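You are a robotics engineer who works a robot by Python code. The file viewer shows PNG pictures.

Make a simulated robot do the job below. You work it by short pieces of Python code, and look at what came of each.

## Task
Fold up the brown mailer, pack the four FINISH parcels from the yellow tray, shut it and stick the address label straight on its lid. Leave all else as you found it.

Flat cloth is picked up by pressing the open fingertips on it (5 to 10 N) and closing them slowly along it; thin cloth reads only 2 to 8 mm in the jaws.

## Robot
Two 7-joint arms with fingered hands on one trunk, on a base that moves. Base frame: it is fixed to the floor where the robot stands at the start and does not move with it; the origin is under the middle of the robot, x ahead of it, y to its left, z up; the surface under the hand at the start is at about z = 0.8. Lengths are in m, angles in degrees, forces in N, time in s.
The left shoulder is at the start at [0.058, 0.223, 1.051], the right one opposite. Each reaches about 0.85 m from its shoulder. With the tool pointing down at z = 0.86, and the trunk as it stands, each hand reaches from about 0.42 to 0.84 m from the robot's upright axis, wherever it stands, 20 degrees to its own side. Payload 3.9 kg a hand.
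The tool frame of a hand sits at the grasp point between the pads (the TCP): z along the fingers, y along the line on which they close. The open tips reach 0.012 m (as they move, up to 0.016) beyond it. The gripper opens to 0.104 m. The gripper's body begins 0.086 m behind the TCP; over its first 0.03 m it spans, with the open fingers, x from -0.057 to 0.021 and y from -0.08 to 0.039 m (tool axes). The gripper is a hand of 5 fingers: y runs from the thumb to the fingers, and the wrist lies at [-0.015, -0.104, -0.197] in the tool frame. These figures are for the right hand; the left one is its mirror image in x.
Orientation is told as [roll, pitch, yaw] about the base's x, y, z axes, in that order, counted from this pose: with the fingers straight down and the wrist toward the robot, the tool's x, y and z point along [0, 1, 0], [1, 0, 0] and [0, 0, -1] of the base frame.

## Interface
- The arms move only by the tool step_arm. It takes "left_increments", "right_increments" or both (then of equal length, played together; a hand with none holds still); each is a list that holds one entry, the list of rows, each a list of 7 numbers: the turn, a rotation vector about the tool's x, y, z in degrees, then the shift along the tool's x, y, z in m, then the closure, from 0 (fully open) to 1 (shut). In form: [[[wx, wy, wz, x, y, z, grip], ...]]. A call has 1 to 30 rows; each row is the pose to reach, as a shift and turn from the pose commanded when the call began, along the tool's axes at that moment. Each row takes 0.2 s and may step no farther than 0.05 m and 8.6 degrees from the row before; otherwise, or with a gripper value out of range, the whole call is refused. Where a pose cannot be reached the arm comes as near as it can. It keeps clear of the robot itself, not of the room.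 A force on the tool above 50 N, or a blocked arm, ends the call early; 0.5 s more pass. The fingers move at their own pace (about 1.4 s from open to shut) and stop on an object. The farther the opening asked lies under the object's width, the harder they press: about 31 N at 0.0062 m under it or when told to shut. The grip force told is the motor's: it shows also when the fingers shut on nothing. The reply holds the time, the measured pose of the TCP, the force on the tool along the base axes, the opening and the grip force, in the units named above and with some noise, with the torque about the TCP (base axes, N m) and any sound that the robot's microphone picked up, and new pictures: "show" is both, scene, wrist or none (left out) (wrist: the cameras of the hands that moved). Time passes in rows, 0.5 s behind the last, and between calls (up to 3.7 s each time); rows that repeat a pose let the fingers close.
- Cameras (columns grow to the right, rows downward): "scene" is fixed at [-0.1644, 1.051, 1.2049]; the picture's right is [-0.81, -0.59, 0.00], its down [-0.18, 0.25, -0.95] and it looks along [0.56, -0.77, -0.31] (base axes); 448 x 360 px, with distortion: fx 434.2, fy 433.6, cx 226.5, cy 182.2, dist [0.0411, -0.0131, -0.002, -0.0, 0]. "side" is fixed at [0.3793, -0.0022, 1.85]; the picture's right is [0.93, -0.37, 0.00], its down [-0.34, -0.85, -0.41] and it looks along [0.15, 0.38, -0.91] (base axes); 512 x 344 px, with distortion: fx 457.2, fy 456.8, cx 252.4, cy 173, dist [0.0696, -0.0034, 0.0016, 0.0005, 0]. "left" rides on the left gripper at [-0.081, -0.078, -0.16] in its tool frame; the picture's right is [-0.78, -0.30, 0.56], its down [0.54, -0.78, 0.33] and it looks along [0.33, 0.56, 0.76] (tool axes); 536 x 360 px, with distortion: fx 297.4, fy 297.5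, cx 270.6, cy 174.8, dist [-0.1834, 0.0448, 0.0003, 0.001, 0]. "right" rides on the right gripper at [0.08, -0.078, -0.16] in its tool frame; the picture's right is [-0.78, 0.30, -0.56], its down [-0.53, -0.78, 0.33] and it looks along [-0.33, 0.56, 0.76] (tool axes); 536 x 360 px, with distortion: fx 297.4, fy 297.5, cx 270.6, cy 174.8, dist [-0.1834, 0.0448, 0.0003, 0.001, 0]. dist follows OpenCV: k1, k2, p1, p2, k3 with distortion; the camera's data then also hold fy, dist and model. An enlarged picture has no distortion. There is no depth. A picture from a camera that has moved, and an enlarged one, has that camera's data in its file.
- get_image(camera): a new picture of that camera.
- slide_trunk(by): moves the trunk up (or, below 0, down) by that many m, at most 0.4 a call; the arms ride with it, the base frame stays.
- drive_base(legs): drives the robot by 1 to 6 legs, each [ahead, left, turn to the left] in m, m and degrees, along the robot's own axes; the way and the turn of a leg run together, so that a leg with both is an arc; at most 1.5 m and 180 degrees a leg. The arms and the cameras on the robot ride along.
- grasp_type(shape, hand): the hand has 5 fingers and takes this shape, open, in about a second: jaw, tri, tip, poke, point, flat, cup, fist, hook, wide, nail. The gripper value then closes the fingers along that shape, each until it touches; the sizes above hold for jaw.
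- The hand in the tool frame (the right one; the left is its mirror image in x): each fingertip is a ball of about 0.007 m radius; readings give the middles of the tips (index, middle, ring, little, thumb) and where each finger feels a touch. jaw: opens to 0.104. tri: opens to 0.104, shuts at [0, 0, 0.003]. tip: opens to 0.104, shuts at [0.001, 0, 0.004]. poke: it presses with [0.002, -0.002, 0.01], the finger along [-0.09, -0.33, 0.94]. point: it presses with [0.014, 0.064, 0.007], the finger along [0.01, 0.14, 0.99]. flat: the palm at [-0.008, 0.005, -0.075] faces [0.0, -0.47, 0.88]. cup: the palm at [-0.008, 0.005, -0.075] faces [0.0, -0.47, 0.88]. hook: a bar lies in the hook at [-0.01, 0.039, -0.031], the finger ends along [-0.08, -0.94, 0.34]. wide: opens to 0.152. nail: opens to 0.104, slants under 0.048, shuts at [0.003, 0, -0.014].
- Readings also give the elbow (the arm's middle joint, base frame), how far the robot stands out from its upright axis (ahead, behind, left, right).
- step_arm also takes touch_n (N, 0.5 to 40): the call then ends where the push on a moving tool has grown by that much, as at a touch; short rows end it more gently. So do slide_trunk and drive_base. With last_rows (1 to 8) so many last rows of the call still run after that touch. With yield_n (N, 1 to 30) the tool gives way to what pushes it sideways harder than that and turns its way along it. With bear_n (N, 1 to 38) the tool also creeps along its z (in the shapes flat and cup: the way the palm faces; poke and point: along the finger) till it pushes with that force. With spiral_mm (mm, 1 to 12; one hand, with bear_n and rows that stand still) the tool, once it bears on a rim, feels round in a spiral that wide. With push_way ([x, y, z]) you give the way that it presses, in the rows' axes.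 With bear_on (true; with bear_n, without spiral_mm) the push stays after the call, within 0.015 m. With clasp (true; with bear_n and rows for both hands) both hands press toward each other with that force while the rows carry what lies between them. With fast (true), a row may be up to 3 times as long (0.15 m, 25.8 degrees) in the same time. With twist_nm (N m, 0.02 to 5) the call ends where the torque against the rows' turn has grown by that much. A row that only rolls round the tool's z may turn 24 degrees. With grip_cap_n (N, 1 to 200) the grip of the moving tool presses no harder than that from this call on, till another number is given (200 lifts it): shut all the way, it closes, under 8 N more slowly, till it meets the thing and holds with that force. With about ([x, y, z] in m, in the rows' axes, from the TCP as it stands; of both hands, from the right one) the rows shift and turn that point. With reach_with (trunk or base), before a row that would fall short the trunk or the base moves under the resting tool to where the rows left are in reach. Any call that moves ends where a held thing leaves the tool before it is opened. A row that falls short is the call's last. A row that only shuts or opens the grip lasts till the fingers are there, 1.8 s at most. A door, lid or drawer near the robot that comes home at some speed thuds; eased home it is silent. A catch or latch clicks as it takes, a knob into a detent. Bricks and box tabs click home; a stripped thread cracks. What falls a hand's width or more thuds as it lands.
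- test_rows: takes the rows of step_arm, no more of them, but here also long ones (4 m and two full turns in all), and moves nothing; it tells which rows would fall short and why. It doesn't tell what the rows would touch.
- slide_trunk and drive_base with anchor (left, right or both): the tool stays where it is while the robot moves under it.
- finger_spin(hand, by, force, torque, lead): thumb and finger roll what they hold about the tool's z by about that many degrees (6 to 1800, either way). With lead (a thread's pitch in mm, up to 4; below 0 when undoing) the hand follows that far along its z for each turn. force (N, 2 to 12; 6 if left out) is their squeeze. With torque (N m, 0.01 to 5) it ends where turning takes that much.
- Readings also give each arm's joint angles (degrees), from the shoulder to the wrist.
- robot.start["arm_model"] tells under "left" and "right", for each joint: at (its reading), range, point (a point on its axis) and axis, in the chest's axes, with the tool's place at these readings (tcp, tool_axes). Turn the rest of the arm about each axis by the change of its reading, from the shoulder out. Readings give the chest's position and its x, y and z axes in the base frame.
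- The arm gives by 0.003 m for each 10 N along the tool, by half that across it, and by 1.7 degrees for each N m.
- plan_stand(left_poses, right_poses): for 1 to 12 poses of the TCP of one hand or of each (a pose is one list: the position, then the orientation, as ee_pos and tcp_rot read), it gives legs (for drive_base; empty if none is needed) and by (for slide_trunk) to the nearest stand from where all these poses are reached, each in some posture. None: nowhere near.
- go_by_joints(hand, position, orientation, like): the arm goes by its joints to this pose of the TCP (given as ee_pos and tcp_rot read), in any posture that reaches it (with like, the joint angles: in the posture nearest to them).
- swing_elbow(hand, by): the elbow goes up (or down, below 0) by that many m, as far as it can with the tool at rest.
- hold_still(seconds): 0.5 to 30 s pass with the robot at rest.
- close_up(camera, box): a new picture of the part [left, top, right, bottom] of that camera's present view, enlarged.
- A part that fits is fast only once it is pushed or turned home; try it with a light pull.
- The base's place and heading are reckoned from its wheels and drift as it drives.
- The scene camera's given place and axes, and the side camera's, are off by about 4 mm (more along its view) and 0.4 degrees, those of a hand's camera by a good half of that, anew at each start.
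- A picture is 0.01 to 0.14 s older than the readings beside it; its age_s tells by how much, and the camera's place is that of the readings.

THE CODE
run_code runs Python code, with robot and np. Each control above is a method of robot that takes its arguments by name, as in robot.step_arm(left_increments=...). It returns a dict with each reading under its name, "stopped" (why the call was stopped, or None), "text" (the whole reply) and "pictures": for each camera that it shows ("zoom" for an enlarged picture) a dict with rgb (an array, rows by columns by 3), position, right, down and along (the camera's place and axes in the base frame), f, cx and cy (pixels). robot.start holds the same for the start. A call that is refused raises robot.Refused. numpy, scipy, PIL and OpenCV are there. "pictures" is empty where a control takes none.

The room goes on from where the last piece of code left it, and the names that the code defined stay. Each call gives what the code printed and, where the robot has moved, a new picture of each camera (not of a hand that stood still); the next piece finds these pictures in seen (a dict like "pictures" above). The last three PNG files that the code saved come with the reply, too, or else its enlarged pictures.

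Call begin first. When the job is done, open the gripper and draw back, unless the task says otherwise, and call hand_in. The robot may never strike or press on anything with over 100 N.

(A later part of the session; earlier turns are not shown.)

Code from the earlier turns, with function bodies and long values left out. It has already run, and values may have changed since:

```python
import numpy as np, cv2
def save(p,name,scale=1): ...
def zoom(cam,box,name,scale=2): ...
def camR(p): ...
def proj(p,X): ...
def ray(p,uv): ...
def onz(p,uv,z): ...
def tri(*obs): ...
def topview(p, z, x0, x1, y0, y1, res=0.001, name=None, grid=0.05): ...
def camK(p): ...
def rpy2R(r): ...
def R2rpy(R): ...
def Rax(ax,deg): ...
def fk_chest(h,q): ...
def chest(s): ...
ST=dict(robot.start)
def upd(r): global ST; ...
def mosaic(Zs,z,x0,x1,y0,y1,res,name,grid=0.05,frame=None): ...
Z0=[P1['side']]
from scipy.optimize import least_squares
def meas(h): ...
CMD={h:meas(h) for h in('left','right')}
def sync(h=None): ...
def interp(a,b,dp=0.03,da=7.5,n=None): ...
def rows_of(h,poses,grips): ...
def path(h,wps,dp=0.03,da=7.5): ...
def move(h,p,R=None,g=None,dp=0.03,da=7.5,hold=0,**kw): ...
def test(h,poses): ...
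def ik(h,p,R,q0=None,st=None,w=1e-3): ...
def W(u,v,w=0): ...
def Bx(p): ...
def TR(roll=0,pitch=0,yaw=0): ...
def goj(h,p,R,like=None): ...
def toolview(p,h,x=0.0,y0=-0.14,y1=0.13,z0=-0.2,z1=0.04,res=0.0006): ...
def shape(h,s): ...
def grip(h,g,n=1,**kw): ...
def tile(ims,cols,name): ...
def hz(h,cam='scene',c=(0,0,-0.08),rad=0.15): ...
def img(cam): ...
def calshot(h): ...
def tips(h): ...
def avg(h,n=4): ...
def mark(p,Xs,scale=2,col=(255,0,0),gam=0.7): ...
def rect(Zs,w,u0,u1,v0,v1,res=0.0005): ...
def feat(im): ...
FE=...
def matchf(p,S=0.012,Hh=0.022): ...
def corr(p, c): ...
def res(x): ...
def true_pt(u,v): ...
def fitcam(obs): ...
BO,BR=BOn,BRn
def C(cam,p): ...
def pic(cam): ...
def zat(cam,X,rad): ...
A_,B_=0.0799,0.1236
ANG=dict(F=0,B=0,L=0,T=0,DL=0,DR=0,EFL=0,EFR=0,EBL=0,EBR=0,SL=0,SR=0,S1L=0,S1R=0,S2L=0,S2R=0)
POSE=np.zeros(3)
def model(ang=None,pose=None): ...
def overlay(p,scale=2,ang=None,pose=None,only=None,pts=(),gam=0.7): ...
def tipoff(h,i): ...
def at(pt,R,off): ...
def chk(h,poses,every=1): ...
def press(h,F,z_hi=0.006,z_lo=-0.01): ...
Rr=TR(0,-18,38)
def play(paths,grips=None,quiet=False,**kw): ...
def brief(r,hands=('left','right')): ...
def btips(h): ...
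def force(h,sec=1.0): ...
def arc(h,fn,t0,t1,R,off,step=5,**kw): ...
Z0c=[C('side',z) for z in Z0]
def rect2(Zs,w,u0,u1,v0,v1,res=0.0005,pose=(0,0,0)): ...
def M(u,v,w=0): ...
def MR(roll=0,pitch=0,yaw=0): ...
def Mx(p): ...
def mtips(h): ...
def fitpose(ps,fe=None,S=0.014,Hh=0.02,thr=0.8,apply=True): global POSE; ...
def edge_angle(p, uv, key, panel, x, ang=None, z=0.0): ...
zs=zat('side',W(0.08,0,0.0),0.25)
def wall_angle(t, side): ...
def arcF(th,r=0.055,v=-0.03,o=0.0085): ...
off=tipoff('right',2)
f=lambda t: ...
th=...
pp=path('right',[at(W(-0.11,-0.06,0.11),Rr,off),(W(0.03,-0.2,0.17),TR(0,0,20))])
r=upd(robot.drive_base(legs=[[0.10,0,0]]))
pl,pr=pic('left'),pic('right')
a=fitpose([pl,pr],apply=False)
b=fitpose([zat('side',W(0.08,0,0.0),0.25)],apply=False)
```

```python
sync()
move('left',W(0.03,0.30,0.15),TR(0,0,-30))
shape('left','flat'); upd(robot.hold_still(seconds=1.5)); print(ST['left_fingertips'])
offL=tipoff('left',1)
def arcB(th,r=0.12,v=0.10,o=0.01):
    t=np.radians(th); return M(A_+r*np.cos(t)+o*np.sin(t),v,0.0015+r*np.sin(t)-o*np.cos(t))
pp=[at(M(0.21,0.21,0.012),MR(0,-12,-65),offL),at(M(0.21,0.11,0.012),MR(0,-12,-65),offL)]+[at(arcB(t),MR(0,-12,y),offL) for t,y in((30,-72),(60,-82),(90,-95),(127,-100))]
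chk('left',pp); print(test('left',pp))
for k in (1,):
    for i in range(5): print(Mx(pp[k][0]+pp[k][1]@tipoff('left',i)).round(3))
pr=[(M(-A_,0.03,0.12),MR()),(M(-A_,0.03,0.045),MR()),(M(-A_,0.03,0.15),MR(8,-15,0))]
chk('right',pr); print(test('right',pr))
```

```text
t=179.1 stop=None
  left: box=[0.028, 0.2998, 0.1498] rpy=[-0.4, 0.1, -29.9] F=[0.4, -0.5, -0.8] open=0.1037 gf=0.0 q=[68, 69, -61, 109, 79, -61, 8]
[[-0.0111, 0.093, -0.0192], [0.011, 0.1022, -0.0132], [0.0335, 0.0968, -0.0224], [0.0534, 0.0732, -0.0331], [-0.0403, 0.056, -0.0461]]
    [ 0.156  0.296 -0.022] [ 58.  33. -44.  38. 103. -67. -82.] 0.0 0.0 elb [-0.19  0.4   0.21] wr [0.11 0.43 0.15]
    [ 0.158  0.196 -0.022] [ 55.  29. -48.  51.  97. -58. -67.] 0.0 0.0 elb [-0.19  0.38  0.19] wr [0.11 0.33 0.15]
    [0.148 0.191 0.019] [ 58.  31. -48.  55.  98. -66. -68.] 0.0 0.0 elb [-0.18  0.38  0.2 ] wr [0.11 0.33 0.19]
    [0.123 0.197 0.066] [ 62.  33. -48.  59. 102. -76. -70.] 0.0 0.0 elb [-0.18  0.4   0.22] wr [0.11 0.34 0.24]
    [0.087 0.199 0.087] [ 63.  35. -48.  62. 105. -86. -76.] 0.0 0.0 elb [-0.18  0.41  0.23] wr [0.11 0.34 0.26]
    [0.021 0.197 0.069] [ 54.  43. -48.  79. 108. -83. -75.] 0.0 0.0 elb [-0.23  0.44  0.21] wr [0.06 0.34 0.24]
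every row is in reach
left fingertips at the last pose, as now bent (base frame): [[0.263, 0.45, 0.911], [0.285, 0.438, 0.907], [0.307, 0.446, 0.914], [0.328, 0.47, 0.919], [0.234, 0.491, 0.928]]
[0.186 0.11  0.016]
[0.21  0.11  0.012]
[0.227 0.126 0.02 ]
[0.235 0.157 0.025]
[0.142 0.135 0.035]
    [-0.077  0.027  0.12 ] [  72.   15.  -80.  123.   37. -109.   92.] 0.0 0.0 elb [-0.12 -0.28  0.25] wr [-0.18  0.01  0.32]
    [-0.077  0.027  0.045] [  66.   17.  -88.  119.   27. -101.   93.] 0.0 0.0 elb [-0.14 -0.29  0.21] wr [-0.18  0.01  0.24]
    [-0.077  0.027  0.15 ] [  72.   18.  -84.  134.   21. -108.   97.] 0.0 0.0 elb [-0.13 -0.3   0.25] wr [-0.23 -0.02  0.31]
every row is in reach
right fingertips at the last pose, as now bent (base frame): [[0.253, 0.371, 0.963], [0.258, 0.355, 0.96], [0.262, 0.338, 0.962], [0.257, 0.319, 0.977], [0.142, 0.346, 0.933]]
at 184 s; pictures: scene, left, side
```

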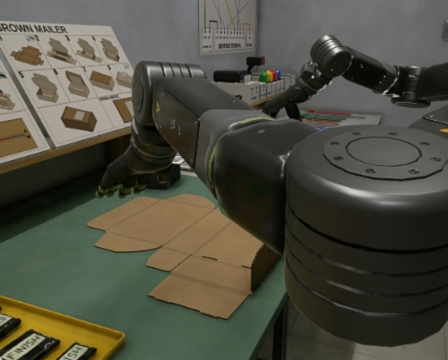

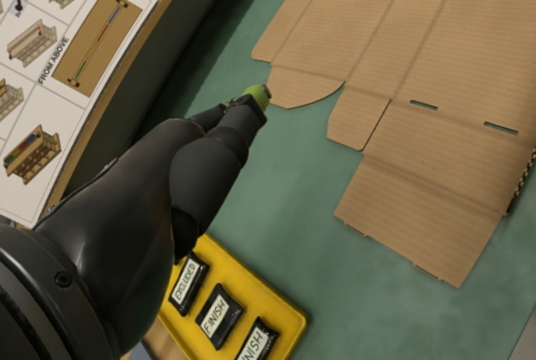

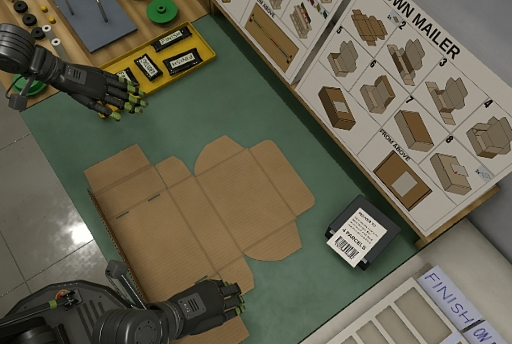

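```python
sync()
move('right',M(-A_,0.035,0.13),MR(),g=0.6)
sync('right')
move('right',M(-A_,0.035,0.047),MR(),dp=0.015)
r=grip('right',1.0,3,grip_cap_n=14); print(ST['right_fingertips'],mtips('right'))
overlay(pic('right'),2).save('a.png')
```

```text
t=188.2 stop=None
  right: box=[-0.0765, 0.0334, 0.1299] rpy=[0.2, -0.2, 1.4] F=[0.2, 0.1, -0.4] open=0.0413 gf=0.2 q=[82, 15, -87, 123, 44, -104, 100]
t=190.0 stop=None
  right: box=[-0.0766, 0.0303, 0.0451] rpy=[-0.1, 0.0, 1.4] F=[0.7, 0.3, -0.6] open=0.0413 gf=0.2 q=[75, 16, -96, 119, 33, -97, 101]
  # ['right_mean force: [0.12, -0.04, 0.24]', 'right_touch: [[0.0056, -0.0002, 0.0049], [-0.0114, -0.0017, 0.0027], [-0.027, -0.0009, 0.0009], [-0.0441, -0.0029, -0.0127], [0.0005, -0.0036, 0.0042]]']
t=193.0 stop=None
  right: box=[-0.0771, 0.0301, 0.0465] rpy=[-0.0, 0.1, 1.5] F=[-0.4, 1.2, 0.9] open=0.0 gf=13.6 q=[75, 16, -96, 119, 33, -97, 101]
[[0.0047, 0.0044, 0.0039], [-0.0109, 0.0052, 0.0041], [-0.0273, 0.0037, -0.0003], [-0.0432, 0.0014, -0.0114], [-0.0002, -0.0091, 0.0029]] [[-0.0759  0.0379  0.0426]
 [-0.0751  0.0223  0.0424]
 [-0.0766  0.0059  0.0468]
 [-0.0788 -0.01    0.0579]
 [-0.0894  0.033   0.0436]]
at 193 s; pictures: scene, right, side, a.png
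```

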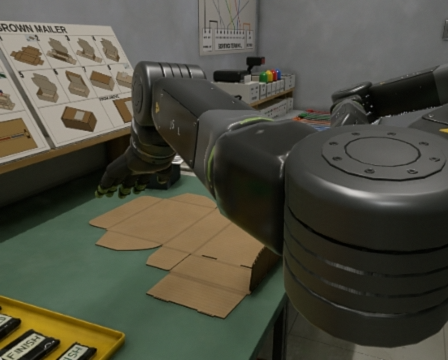

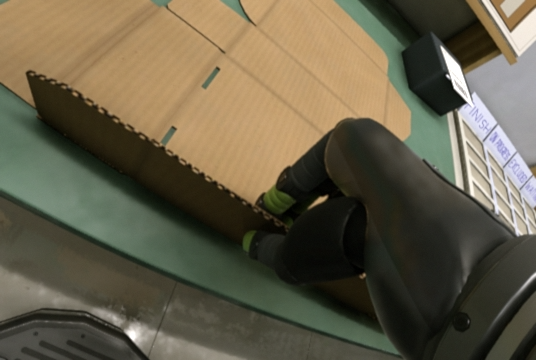

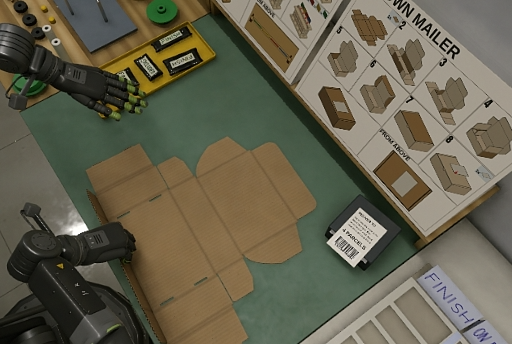

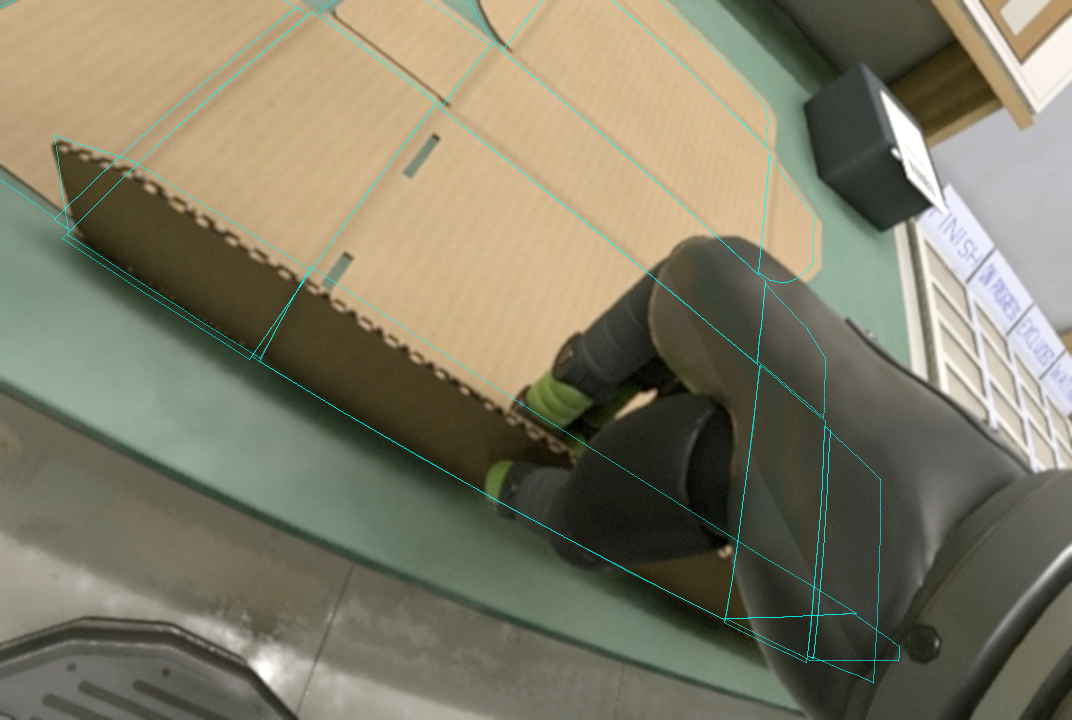

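```python
offL=tipoff('left',1); RL=MR(0,-12,-72)
play({'left':path('left',[at(M(0.195,0.225,0.06),RL,offL),at(M(0.195,0.225,0.02),RL,offL)])}); sync('left'); print(mtips('left'))
P_pinch=CMD['right']
move('right',P_pinch[0]+BR@np.array([-0.005,0,0.07]),MR(7,-10,0),dp=0.008,da=2)
print(force('right'))
a=mark(zat('scene',M(0.15,0.1,0.03),0.16),[],2); a.save('a.png')
```

```text
t=195.2 stop=None
  left: box=[0.1517, 0.3134, -0.0145] rpy=[0.0, -12.2, -70.6] F=[-0.6, 0.2, 0.2] open=0.0 gf=0.1 q=[64, 31, -53, 27, 111, -74, -93]
[[0.1719 0.2245 0.0264]
 [0.1961 0.2224 0.0223]
 [0.215  0.2357 0.0279]
 [0.2264 0.2663 0.0333]
 [0.1309 0.2556 0.0424]]
  # ['right_touch: [[0.0047, 0.0012, 0.0039], [-0.011, -0.0005, 0.0021], [-0.0273, -0.002, -0.0011], [-0.0424, -0.0026, -0.0116], [-0.0009, -0.0035, 0.0042]]']
t=197.5 stop=None
  right: box=[-0.0815, 0.03, 0.1177] rpy=[6.8, -10.0, 1.5] F=[-1.5, 0.4, 0.2] open=0.0 gf=13.9 q=[79, 19, -93, 131, 28, -102, 106]
[-0.24969238  0.37848872 -0.4       ]
at 198 s; pictures: scene, right, left, side, a.png
```

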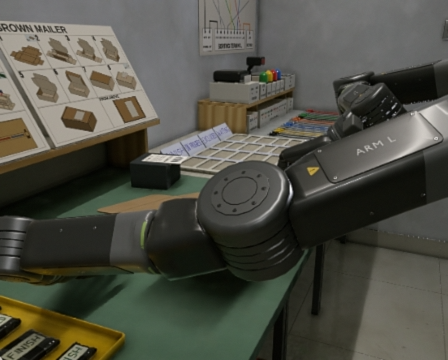

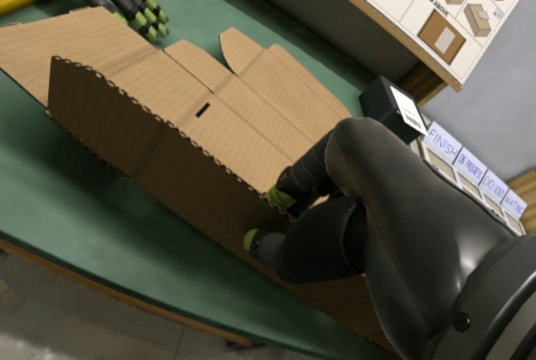

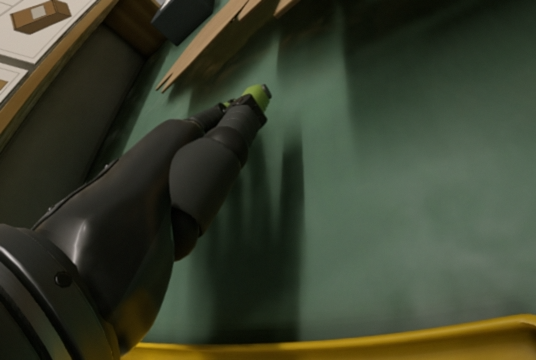

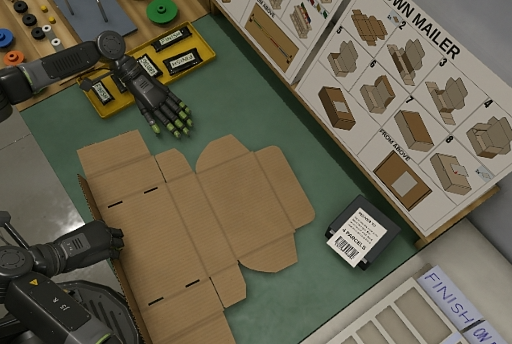

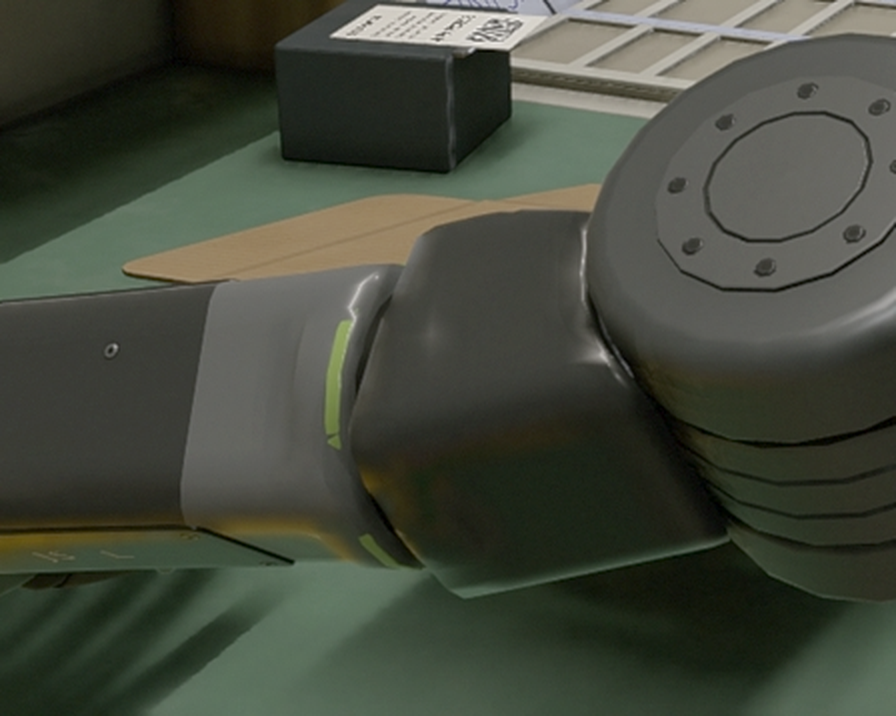

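```python
ps=C('side',seen['side']); pr=C('right',seen['right'])
for a,b in [((208,143),(221,34)),((228,135),(232,28)),((156,155),(165,47))]:
    X,e=tri((ps,a),(pr,b)); print(Mx(X).round(3),np.round(e,4))
offL=tipoff('left',1); RL2=MR(0,-13,-80)
wp=[at(M(0.19,0.205,0.012),MR(0,-13,-73),offL),at(M(0.19,0.105,0.012),RL2,offL)]
pp=path('left',wp,dp=0.008); print(test('left',pp))
play({'left':pp},touch_n=4); print(mtips('left'),force('left'))
```

```text
[0.219 0.152 0.056] [0.001 0.001]
[0.275 0.149 0.047] [0.0015 0.0015]
[0.095 0.183 0.071] [0.0003 0.0003]
every row is in reach
left fingertips at the last pose, as now bent (base frame): [[0.431, 0.479, 0.814], [0.455, 0.476, 0.81], [0.474, 0.49, 0.817], [0.485, 0.521, 0.821], [0.39, 0.508, 0.83]]
t=203.8 stop=None
  left: box=[0.1604, 0.2036, -0.0279] rpy=[0.2, -12.6, -78.3] F=[0.4, 0.5, -0.7] open=0.0 gf=0.0 q=[65, 21, -56, 25, 110, -72, -93]
[[0.1646 0.1136 0.0136]
 [0.1904 0.1076 0.0095]
 [0.2102 0.1187 0.0152]
 [0.2256 0.1476 0.0205]
 [0.1295 0.1497 0.0292]] [-0.18286721  0.20750803  0.18      ]
at 205 s; pictures: scene, left, side
```

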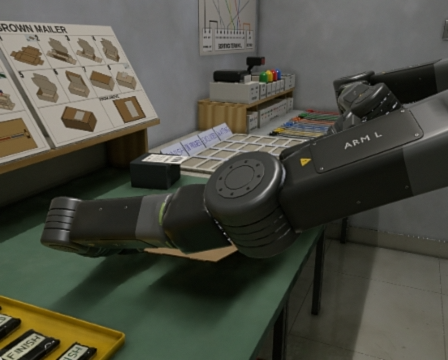

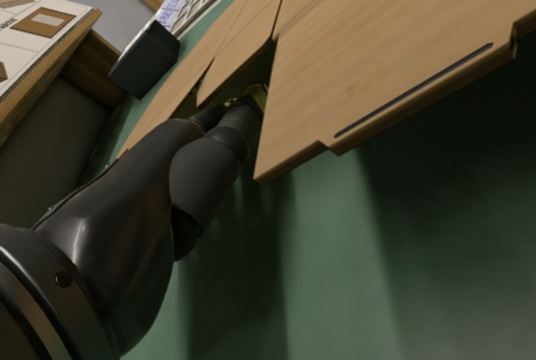

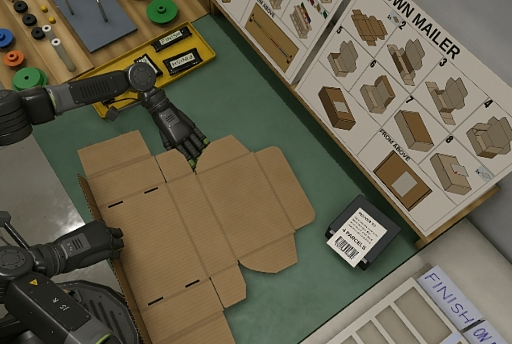

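```python
move('right',P_pinch[0]+BR@np.array([0,0,0.001]),P_pinch[1],dp=0.006,da=1.5,touch_n=6)
print(force('right'),force('left'),ST.get('left_touch'))
zs=zat('side',W(0.08,0.03,0.0),0.25); overlay(zs,2).save('a.png')
```

```text
# ['right_touch: [[0.009, 0.0011, 0.0056], [-0.0095, -0.001, 0.0032], [-0.0273, -0.003, -0.0004], -, [-0.0002, -0.0027, 0.0031]]']
t=208.1 stop=None
  right: box=[-0.0765, 0.0298, 0.0479] rpy=[-0.2, 0.0, 1.7] F=[0.0, -0.5, 1.0] open=0.0 gf=13.8 q=[75, 16, -96, 120, 33, -97, 101]
[-0.21513109 -0.59583438  0.96      ] [ 0.21652463  0.60573681 -0.85      ] [[-0.0162, 0.0677, -0.0595], None, None, None, None]
at 210 s; pictures: scene, right, left, side, a.png
```

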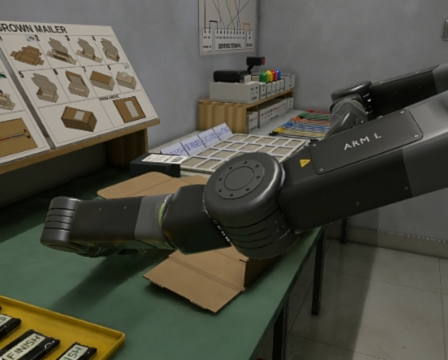

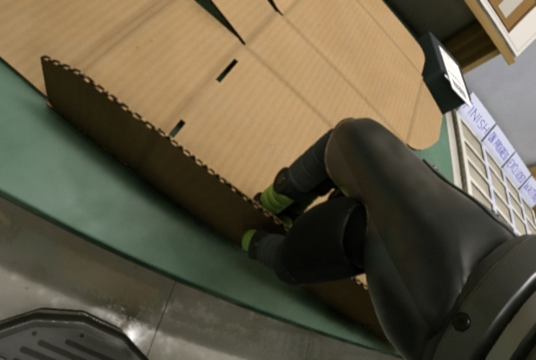

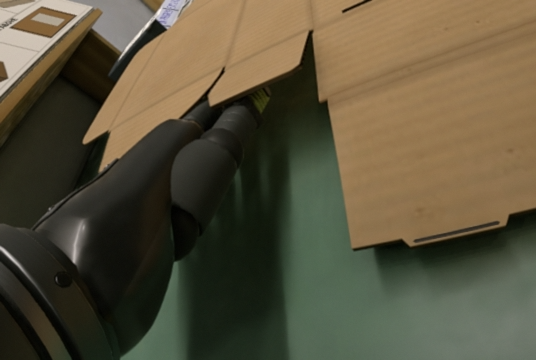

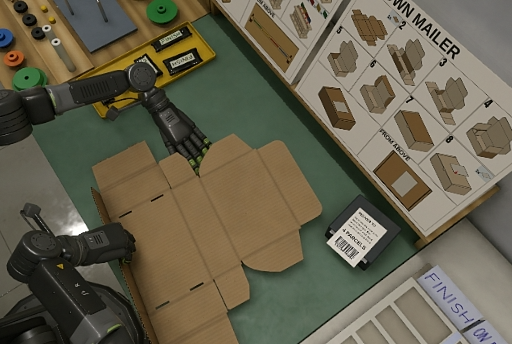

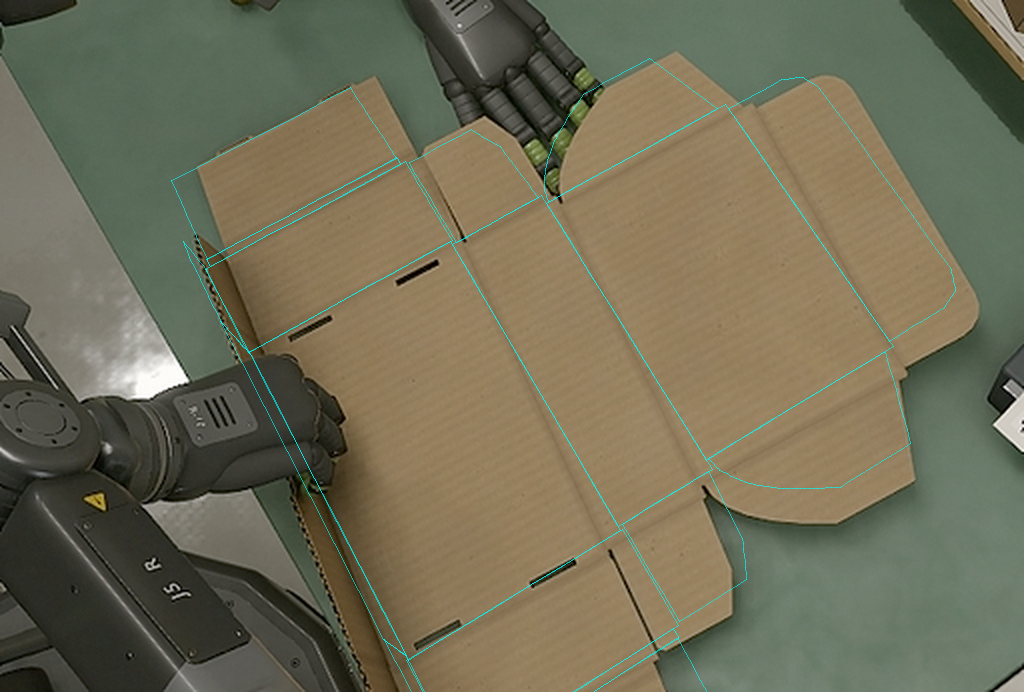

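```python
grip('right',0.6,2,quiet=True); sync('right')
move('right',CMD['right'][0]+[0,0,0.075],dp=0.02,quiet=True)
Rh=BR@Rax([0,1,0],-12)@rpy2R([0,0,85])
pp=path('right',[(W(-0.02,0.01,0.135),Rh)]); print(test('right',pp))
play({'right':pp},{'right':0.0}); sync('right')
overlay(zat('side',W(0.08,0.03,0.0),0.25),2).save('a.png')
```

```text
every row is in reach
right fingertips at the last pose, as now bent (base frame): [[0.253, 0.374, 0.93], [0.27, 0.374, 0.934], [0.286, 0.375, 0.941], [0.297, 0.377, 0.956], [0.262, 0.317, 0.931]]
t=216.8 stop=None
  right: box=[-0.0214, 0.0094, 0.1346] rpy=[-12.0, -1.1, 84.8] F=[0.8, -0.0, 0.6] open=0.0963 gf=0.0 q=[92, 35, -94, 112, 81, -46, -9]
at 217 s; pictures: scene, right, side, a.png
```

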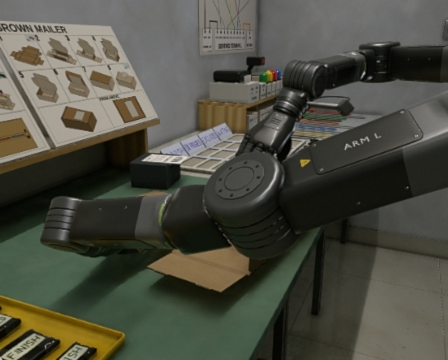

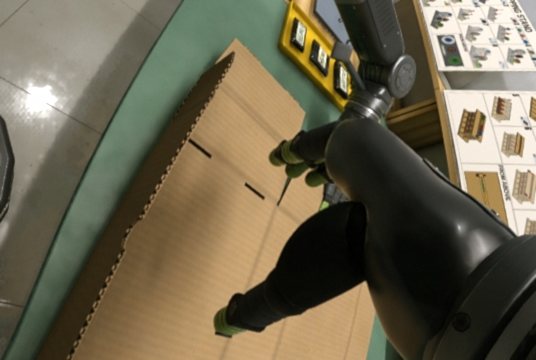

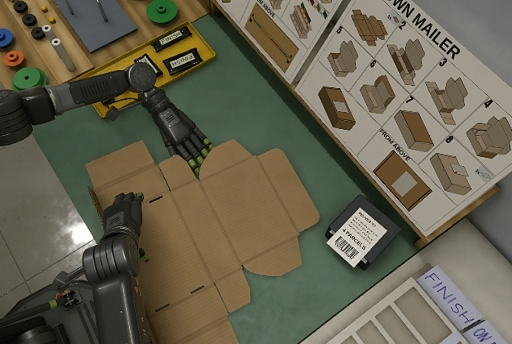

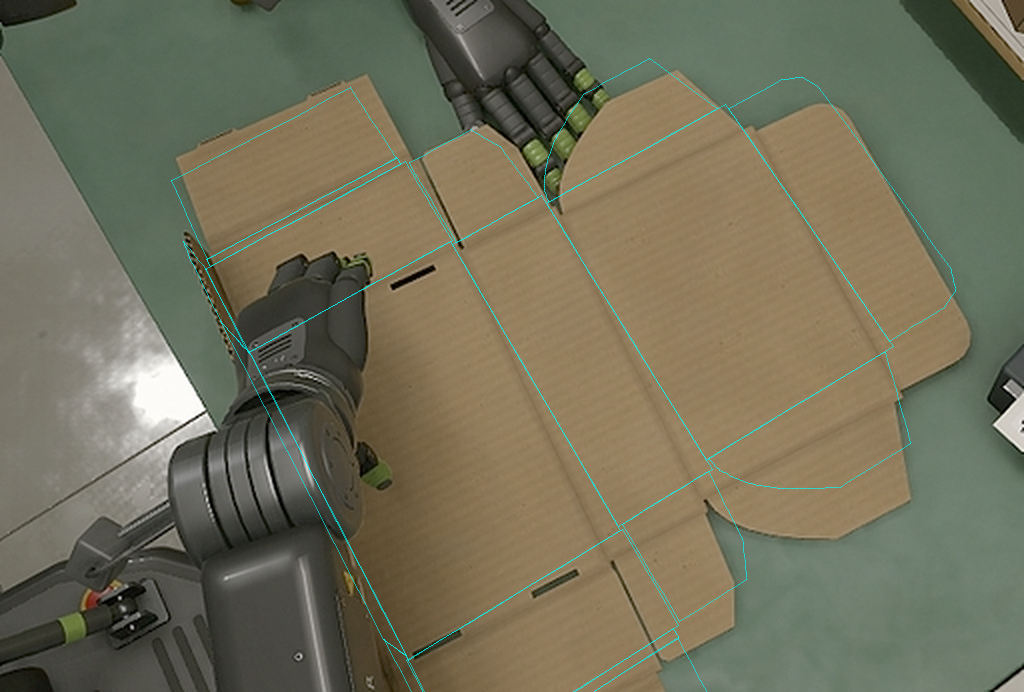

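```python
move('right',W(-0.02,0.01,0.06),Rh,dp=0.02,quiet=True)
r=move('right',W(-0.02,0.01,0.005),Rh,dp=0.004,touch_n=6)
r=play({'right':[CMD['right']]*6},bear_n=14,bear_on=True,push_way=[float(x) for x in CMD['right'][1].T@np.array([0,0,-1.])])
print(btips('right'),force('left'),ST.get('left_touch'))
FL=[(0.042,0.117),(-0.042,0.117),(0.042,-0.117),(-0.042,-0.117),(0.073,0.2745),(-0.073,0.2745),(0.073,-0.2745),(-0.073,-0.2745)]
zs=zat('side',W(0.08,0.03,0.0),0.25); fitpose([zs,pic('right'),pic('left')],fe=FL,S=0.025)
overlay(zs,2,ang=dict(B=30)).save('a.png')
```

```text
# ['right_touch: [-, [-0.0071, 0.0622, 0.011], -, -, [0.0007, -0.06, 0.0073]]']
t=223.7 stop=stopped in row 14 (right hand): the force on the tool changed by as mu
  right: box=[-0.0182, 0.0092, 0.0173] rpy=[-12.0, -1.1, 85.0] F=[-0.6, -0.8, 2.1] open=0.0948 gf=0.0 q=[79, 33, -100, 105, 68, -37, -10]
  # ['right_mean force: [1.03, -2.4, 10.03]', 'right_touch: [[0.0068, 0.0579, 0.008], [-0.0059, 0.0625, 0.0112], -, -, [0.0036, -0.066, 0.0073]]']
t=225.5 stop=None
  right: box=[-0.0192, 0.0098, 0.0109] rpy=[-12.2, -0.9, 84.9] F=[1.4, -2.1, 11.1] open=0.0935 gf=0.1 q=[79, 32, -100, 104, 67, -37, -10]
[[-0.0186  0.0691  0.0078]
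 [-0.0025  0.067   0.0097]
 [ 0.0135  0.0672  0.0175]
 [ 0.0237  0.0629  0.0388]
 [-0.0228 -0.0496  0.0087]] [-0.68995787  1.26852597 -3.66      ] [None, [0.0099, 0.0999, -0.037], None, None, [-0.0423, 0.0609, -0.0535]]
pose [-1.1000e-03 -1.5600e-02 -4.6544e+00] n 6 err mm [0.3, 2.0, 0.3, 1.6, 0.5, 3.2]
at 227 s; pictures: scene, right, side, a.png
```

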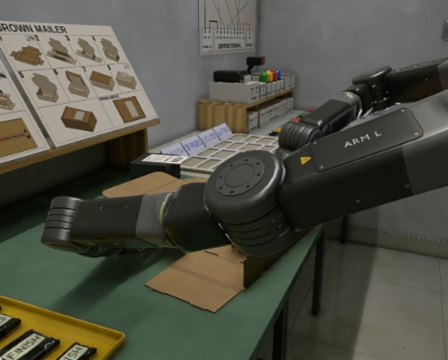

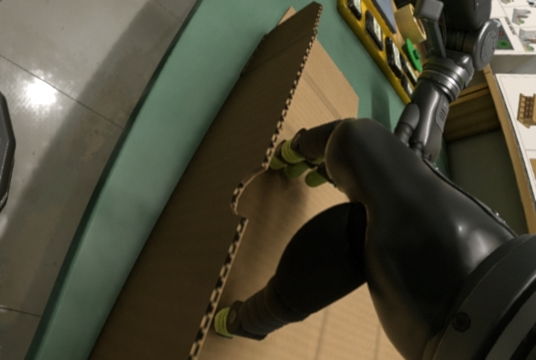

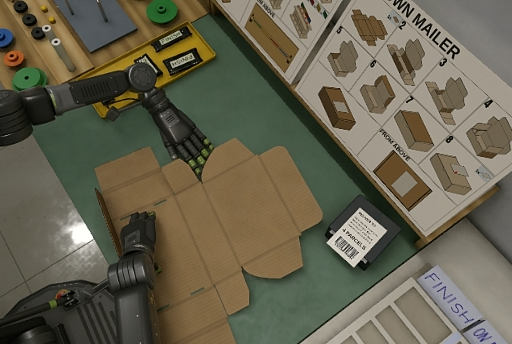

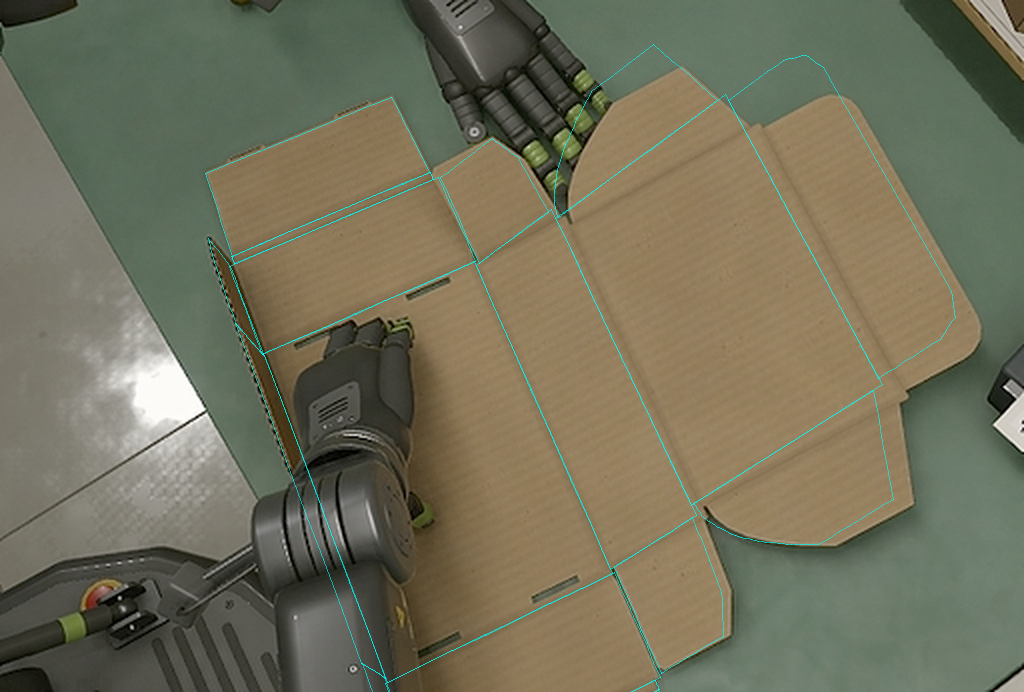

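```python
print(mtips('left'),ST['left_fingertips'])
offL=np.array([0.011,0.1022,-0.0132])
def RB(roll,pitch,yaw): return BR@Rax([0,0,1],POSE[2])@Rax([0,1,0],-roll)@rpy2R([0,pitch,yaw])
def relB(p,th):
    m=Mx(p); t=np.radians(th); d=m[0]-A_; w=m[2]-0.0015
    return np.array([d*np.cos(t)+w*np.sin(t),m[1],d*np.sin(t)-w*np.cos(t)]).round(3)
keys=[(25,0.115,0.125,0.016,15,-24,-74),(40,0.12,0.10,0.012,35,-32,-76),(60,0.12,0.10,0.011,55,-36,-78),(80,0.12,0.10,0.011,70,-38,-80),(100,0.12,0.10,0.011,85,-38,-80)]
pp=[at(arcB(t,r,v,o),RB(ro,pi,ya),offL) for t,r,v,o,ro,pi,ya in keys]
chk('left',pp); print(test('left',pp))
for k,(p,R) in zip(keys,pp):
    print(k[0],[relB(p+R@np.array(x),k[0]).tolist() for x in ST['left_fingertips']+[[0,0.026,-0.086],[-0.081,-0.078,-0.16]]],'cam',Mx(p+R@np.array([-0.081,-0.078,-0.16])).round(3))
```

```text
[[0.1569 0.1442 0.0143]
 [0.1817 0.139  0.0109]
 [0.1989 0.157  0.0094]
 [0.2142 0.1843 0.018 ]
 [0.1181 0.1757 0.0277]] [[-0.0118, 0.0953, -0.0253], [0.0105, 0.1063, -0.0193], [0.032, 0.0938, -0.0204], [0.0545, 0.0743, -0.0333], [-0.0401, 0.0579, -0.0472]]
    [ 0.186  0.176 -0.025] [  64.   15.  -46.   13.  120.  -72. -120.] 0.0 0.0 elb [-0.14  0.3   0.22] wr [0.13 0.35 0.1 ]
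    [ 0.205  0.143 -0.001] [  63.   12.  -37.    7.  127.  -76. -147.] 0.003 1.0 elb [-0.14  0.29  0.21] wr [0.12 0.34 0.07]
    [0.204 0.139 0.038] [  62.   12.  -27.    7.  124.  -83. -167.] 0.001 0.5 elb [-0.14  0.29  0.21] wr [0.12 0.34 0.07]
    [0.185 0.139 0.071] [  51.   16.  -17.   32.  119.  -83. -170.] 0.0 0.0 elb [-0.18  0.32  0.16] wr [0.11 0.35 0.08]
    [0.153 0.142 0.092] [  40.    4.   18.   54.   90.  -95. -170.] 0.005 2.4 elb [-0.22  0.26  0.11] wr [0.07 0.35 0.09]
left hand would fall short: row 2, 3, 5 (row 2: joint 4 at its end (1 is at the shoulder); short by 0.015 m and 8.0 degrees; another posture of the arm reaches the last pose; with reach_with the robot looks for a place from which the rows are in reach)
left fingertips at the last pose, as now bent (base frame): [[0.339, 0.437, 0.894], [0.34, 0.43, 0.918], [0.346, 0.442, 0.937], [0.349, 0.471, 0.954], [0.34, 0.477, 0.856]]
25 [[0.092, 0.13, 0.004], [0.116, 0.124, 0.009], [0.133, 0.141, 0.016], [0.148, 0.169, 0.015], [0.054, 0.163, -0.008], [0.084, 0.217, -0.026], [-0.022, 0.315, -0.07]] cam [0.03  0.315 0.055]
40 [[0.096, 0.106, 0.003], [0.12, 0.1, 0.005], [0.138, 0.116, 0.012], [0.154, 0.144, 0.013], [0.058, 0.142, 0.001], [0.086, 0.197, -0.012], [-0.022, 0.302, -0.03]] cam [0.044 0.302 0.01 ]
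60 [[0.096, 0.108, 0.003], [0.12, 0.1, 0.004], [0.138, 0.115, 0.012], [0.155, 0.143, 0.014], [0.059, 0.144, 0.004], [0.089, 0.2, -0.006], [-0.017, 0.308, -0.014]] cam [ 0.06   0.308 -0.006]
80 [[0.097, 0.109, 0.002], [0.121, 0.1, 0.004], [0.139, 0.115, 0.014], [0.156, 0.141, 0.019], [0.061, 0.146, 0.001], [0.093, 0.201, -0.004], [-0.008, 0.313, -0.016]] cam [ 0.062  0.313 -0.004]
100 [[0.098, 0.109, -0.0], [0.121, 0.1, 0.004], [0.138, 0.115, 0.015], [0.155, 0.141, 0.022], [0.062, 0.146, -0.004], [0.095, 0.201, -0.007], [-0.005, 0.313, -0.027]] cam [ 0.054  0.313 -0.008]
at 229 s; pictures: scene, side
```

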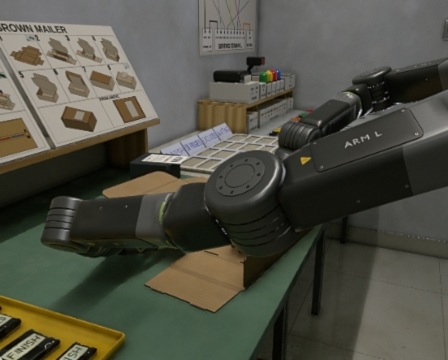

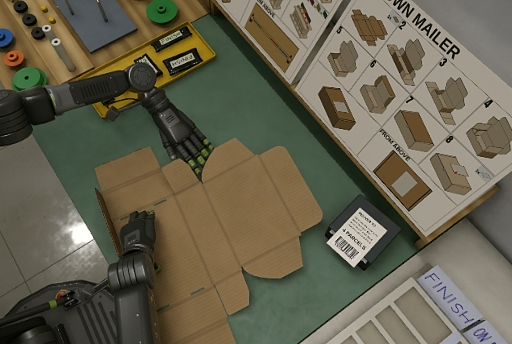

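```python
offT=np.array([-0.0401,0.0579,-0.0472])
keys=[(24,0.075,0.155,0.008,0,-20,-63),(27,0.10,0.135,0.008,0,-25,-57),(40,0.10,0.13,0.008,0,-28,-60),(55,0.10,0.128,0.008,0,-28,-66),(68,0.10,0.128,0.008,0,-28,-72),(80,0.10,0.128,0.008,0,-28,-78)]
pp=[at(arcB(t,r,v,o),RB(ro,pi,ya),offT) for t,r,v,o,ro,pi,ya in keys]
chk('left',pp); print(test('left',pp))
for k,(p,R) in zip(keys,pp):
    print(k[0],[relB(p+R@np.array(x),k[0]).tolist() for x in ST['left_fingertips']+[[0,0.026,-0.086]]],'cam',Mx(p+R@np.array([-0.081,-0.078,-0.16])).round(3), 'low',min(Mx(p+R@np.array(x))[2] for x in ST['left_fingertips']+[[-0.02,-0.02,-0.07]]).round(3))
```

```text
[ 0.185  0.177 -0.039] [ 63.  18. -52.  22. 115. -63. -94.] 0.0 0.0 elb [-0.15  0.32  0.21] wr [0.14 0.34 0.11]
    [ 0.202  0.153 -0.027] [ 59.  19. -49.  29. 117. -55. -89.] 0.0 0.0 elb [-0.16  0.32  0.2 ] wr [0.13 0.32 0.11]
    [ 0.194  0.144 -0.009] [ 59.  20. -48.  34. 118. -57. -89.] 0.0 0.0 elb [-0.16  0.33  0.19] wr [0.13 0.32 0.12]
    [0.181 0.141 0.01 ] [ 60.  21. -49.  35. 118. -63. -89.] 0.0 0.0 elb [-0.16  0.34  0.2 ] wr [0.13 0.32 0.13]
    [0.166 0.139 0.022] [ 61.  22. -50.  36. 119. -68. -90.] 0.0 0.0 elb [-0.16  0.34  0.21] wr [0.14 0.32 0.15]
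    [0.15  0.137 0.03 ] [ 62.  22. -50.  35. 119. -74. -92.] 0.0 0.0 elb [-0.16  0.34  0.21] wr [0.14 0.32 0.15]
every row is in reach
left fingertips at the last pose, as now bent (base frame): [[0.419, 0.425, 0.893], [0.444, 0.421, 0.892], [0.462, 0.436, 0.889], [0.476, 0.466, 0.892], [0.38, 0.46, 0.895]]
24 [[0.113, 0.13, 0.033], [0.135, 0.129, 0.045], [0.146, 0.15, 0.054], [0.157, 0.18, 0.053], [0.075, 0.155, 0.008], [0.1, 0.212, -0.009]] cam [0.04  0.285 0.084] low 0.012
27 [[0.14, 0.114, 0.033], [0.163, 0.116, 0.045], [0.171, 0.137, 0.054], [0.178, 0.169, 0.054], [0.1, 0.135, 0.008], [0.118, 0.195, -0.007]] cam [0.045 0.256 0.085] low 0.028
40 [[0.134, 0.107, 0.039], [0.154, 0.107, 0.056], [0.16, 0.128, 0.068], [0.168, 0.159, 0.071], [0.1, 0.13, 0.008], [0.121, 0.19, 0.001]] cam [0.04  0.259 0.095] low 0.043
55 [[0.123, 0.1, 0.045], [0.138, 0.098, 0.066], [0.143, 0.117, 0.081], [0.151, 0.147, 0.088], [0.1, 0.128, 0.008], [0.126, 0.187, 0.011]] cam [0.036 0.269 0.115] low 0.062
68 [[0.113, 0.096, 0.046], [0.123, 0.091, 0.069], [0.124, 0.108, 0.087], [0.132, 0.137, 0.099], [0.1, 0.128, 0.008], [0.127, 0.185, 0.023]] cam [0.032 0.28  0.127] low 0.075
80 [[0.105, 0.092, 0.044], [0.109, 0.084, 0.069], [0.107, 0.1, 0.088], [0.112, 0.127, 0.104], [0.1, 0.128, 0.008], [0.124, 0.182, 0.034]] cam [0.029 0.289 0.134] low 0.082
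at 231 s; pictures: scene, side
```

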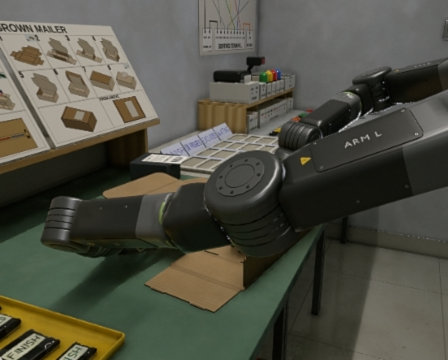

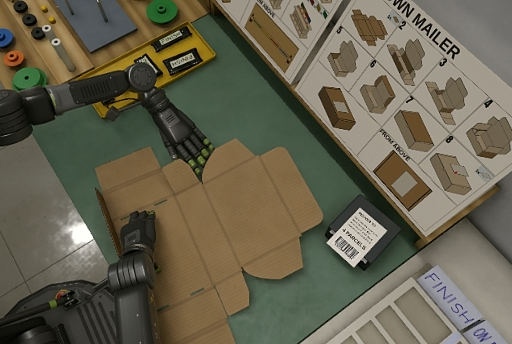

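```python
keys=[(27,0.058,0.145,0.008,0,-20,-68),(29,0.060,0.108,0.008,0,-23,-66),(40,0.060,0.108,0.008,0,-27,-72),(60,0.060,0.108,0.008,0,-26,-82),(80,0.06,0.108,0.008,3,-23,-88),(100,0.06,0.108,0.008,8,-20,-92),(125,0.06,0.108,0.008,15,-17,-94)]
pp=[at(arcB(t,r,v,o),RB(ro,pi,ya),offT) for t,r,v,o,ro,pi,ya in keys]
chk('left',pp); t=test('left',pp); print(t)
for k,(p,R) in zip(keys,pp):
    print(k[0],[relB(p+R@np.array(x),k[0]).tolist() for x in ST['left_fingertips']+[[0,0.026,-0.086],[-0.02,-0.03,-0.085]]],'cam',Mx(p+R@np.array([-0.081,-0.078,-0.16])).round(3), 'low',min(Mx(p+R@np.array(x))[2] for x in ST['left_fingertips']+[[-0.02,-0.02,-0.07]]).round(3))
KB=np.array(keys,float)
def poseB(t):
    k=[np.interp(t,KB[1:,0],KB[1:,i]) for i in range(7)]; return at(arcB(t,k[1],k[2],k[3]),RB(*k[4:]),offT)
if 'short' not in t:
    play({'left':path('left',pp[:2],dp=0.005,da=2)},touch_n=8); print(mtips('left'),force('left'))
    ims=[mark(pic('left'),[],1.2)]
    play({'left':path('left',[poseB(t) for t in range(32,61,4)],dp=0.008,da=3)},touch_n=8); print(mtips('left'),force('left'))
    ims.append(overlay(pic('left'),1.2,ang=dict(B=60))); tile(ims,2,'a.png')
```

```text
[ 0.172  0.166 -0.043] [ 63.  16. -52.  19. 115. -67. -97.] 0.0 0.0 elb [-0.15  0.31  0.21] wr [0.14 0.33 0.11]
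    [ 0.17   0.127 -0.042] [ 58.  18. -52.  32. 115. -59. -91.] 0.0 0.0 elb [-0.16  0.32  0.19] wr [0.13 0.3  0.1 ]
    [ 0.17   0.12  -0.034] [  66.    9.  -49.    7.  119.  -72. -107.] 0.001 0.4 elb [-0.13  0.27  0.22] wr [0.14 0.3  0.09]
    [ 0.162  0.116 -0.018] [  68.    8.  -52.    7.  118.  -78. -108.] 0.007 2.4 elb [-0.13  0.26  0.23] wr [0.15 0.29 0.12]
    [ 0.151  0.117 -0.005] [  70.    8.  -54.    7.  116.  -83. -111.] 0.003 1.0 elb [-0.12  0.26  0.24] wr [0.16 0.29 0.14]
    [0.138 0.118 0.004] [  65.   18.  -56.   32.  114.  -78. -104.] 0.0 0.0 elb [-0.14  0.31  0.22] wr [0.15 0.28 0.16]
    [0.12  0.122 0.006] [  59.   26.  -56.   53.  110.  -70. -100.] 0.0 0.0 elb [-0.17  0.36  0.2 ] wr [0.12 0.28 0.17]
left hand would fall short: row 4, 5 (row 4: the arm is stretched; short by 0.016 m and 10.0 degrees; another posture of the arm reaches the last pose; with reach_with the robot looks for a place from which the rows are in reach)
left fingertips at the last pose, as now bent (base frame): [[0.358, 0.394, 0.848], [0.381, 0.383, 0.851], [0.402, 0.393, 0.855], [0.422, 0.417, 0.867], [0.329, 0.438, 0.851]]
27 [[0.092, 0.116, 0.034], [0.114, 0.113, 0.047], [0.126, 0.132, 0.057], [0.139, 0.162, 0.058], [0.058, 0.145, 0.008], [0.088, 0.2, -0.005], [0.045, 0.241, -0.005]] cam [0.035 0.284 0.08 ] low 0.008
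29 [[0.095, 0.08, 0.034], [0.117, 0.078, 0.047], [0.128, 0.098, 0.058], [0.14, 0.128, 0.06], [0.06, 0.108, 0.008], [0.087, 0.165, -0.003], [0.042, 0.204, -0.002]] cam [0.03  0.246 0.074] low 0.013
40 [[0.089, 0.076, 0.036], [0.108, 0.071, 0.052], [0.118, 0.088, 0.067], [0.131, 0.117, 0.074], [0.06, 0.108, 0.008], [0.091, 0.164, 0.008], [0.048, 0.205, 0.006]] cam [0.039 0.259 0.073] low 0.019
60 [[0.074, 0.069, 0.039], [0.086, 0.06, 0.06], [0.092, 0.074, 0.079], [0.104, 0.101, 0.094], [0.06, 0.108, 0.008], [0.095, 0.159, 0.026], [0.059, 0.205, 0.016]] cam [0.052 0.272 0.091] low 0.036
80 [[0.061, 0.066, 0.038], [0.065, 0.054, 0.061], [0.066, 0.067, 0.082], [0.075, 0.091, 0.102], [0.06, 0.108, 0.008], [0.091, 0.154, 0.04], [0.064, 0.204, 0.024]] cam [0.049 0.276 0.107] low 0.051
100 [[0.051, 0.064, 0.035], [0.049, 0.051, 0.056], [0.045, 0.063, 0.078], [0.049, 0.085, 0.102], [0.06, 0.108, 0.008], [0.084, 0.15, 0.05], [0.065, 0.203, 0.032]] cam [0.034 0.276 0.116] low 0.058
125 [[0.042, 0.064, 0.028], [0.032, 0.05, 0.048], [0.022, 0.061, 0.068], [0.02, 0.082, 0.092], [0.06, 0.108, 0.008], [0.071, 0.147, 0.058], [0.061, 0.201, 0.037]] cam [0.006 0.273 0.113] low 0.052
at 233 s; pictures: scene, side
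```

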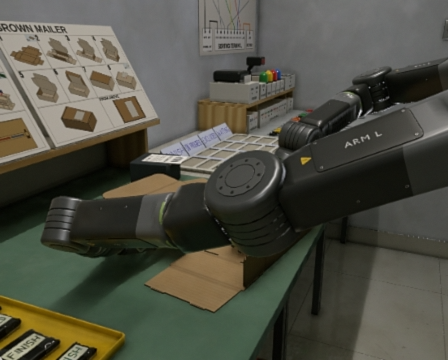

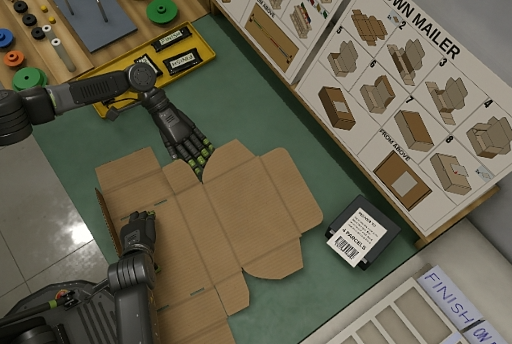

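```python
keys=[(27,0.058,0.145,0.008,0,-20,-66),(29,0.060,0.108,0.008,0,-23,-65),(40,0.060,0.108,0.008,0,-26,-68),(60,0.060,0.108,0.008,0,-25,-73),(80,0.06,0.108,0.008,3,-23,-79),(100,0.06,0.108,0.008,8,-20,-85),(125,0.06,0.108,0.008,15,-17,-90)]
pp=[at(arcB(t,r,v,o),RB(ro,pi,ya),offT) for t,r,v,o,ro,pi,ya in keys]
t=test('left',pp); print(t); KB=np.array(keys,float)
if 'short' not in t:
    play({'left':path('left',pp[:2],dp=0.005,da=2)},touch_n=8); print(mtips('left'),force('left'))
    ims=[mark(pic('left'),[],1.2)]
    play({'left':path('left',[poseB(t) for t in range(32,61,4)],dp=0.008,da=3)},touch_n=8); print(mtips('left'),force('left'))
    ims.append(overlay(pic('left'),1.2,ang=dict(B=60))); tile(ims,2,'a.png')
```

```text
every row is in reach
left fingertips at the last pose, as now bent (base frame): [[0.361, 0.396, 0.849], [0.385, 0.387, 0.85], [0.405, 0.398, 0.855], [0.423, 0.423, 0.868], [0.327, 0.438, 0.85]]
  !off left 0.0093 0.8
  # ['left_touch: [[-0.0148, 0.0833, -0.048], [0.009, 0.0782, -0.0596], -, -, [-0.0461, 0.0638, -0.0474]]']
t=239.2 stop=None
  left: box=[0.1707, 0.1345, -0.0484] rpy=[0.1, -22.5, -69.1] F=[2.5, 5.0, -6.9] open=0.0 gf=0.0 q=[57, 19, -50, 34, 113, -58, -89]
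[[0.1818 0.0844 0.0149]
 [0.2071 0.087  0.0093]
 [0.2224 0.1047 0.008 ]
 [0.2313 0.1367 0.0106]
 [0.1395 0.1153 0.016 ]] [ 0.8403414   3.24455333 -4.41      ]
  !off left 0.0063 1.3
  # ['left_touch: [-, -, -, -, [-0.044, 0.0626, -0.049]]']
t=242.7 stop=None
  left: box=[0.1589, 0.1279, -0.0204] rpy=[-0.3, -24.4, -76.4] F=[6.0, 2.4, -5.2] open=0.0 gf=0.0 q=[59, 19, -49, 33, 114, -66, -92]
[[0.1614 0.0796 0.0369]
 [0.1857 0.0762 0.0417]
 [0.2047 0.0919 0.0417]
 [0.2162 0.1227 0.0393]
 [0.1229 0.1144 0.0465]] [ 6.25513203  2.68451546 -4.68      ]
at 244 s; pictures: scene, right, left, side, a.png
```

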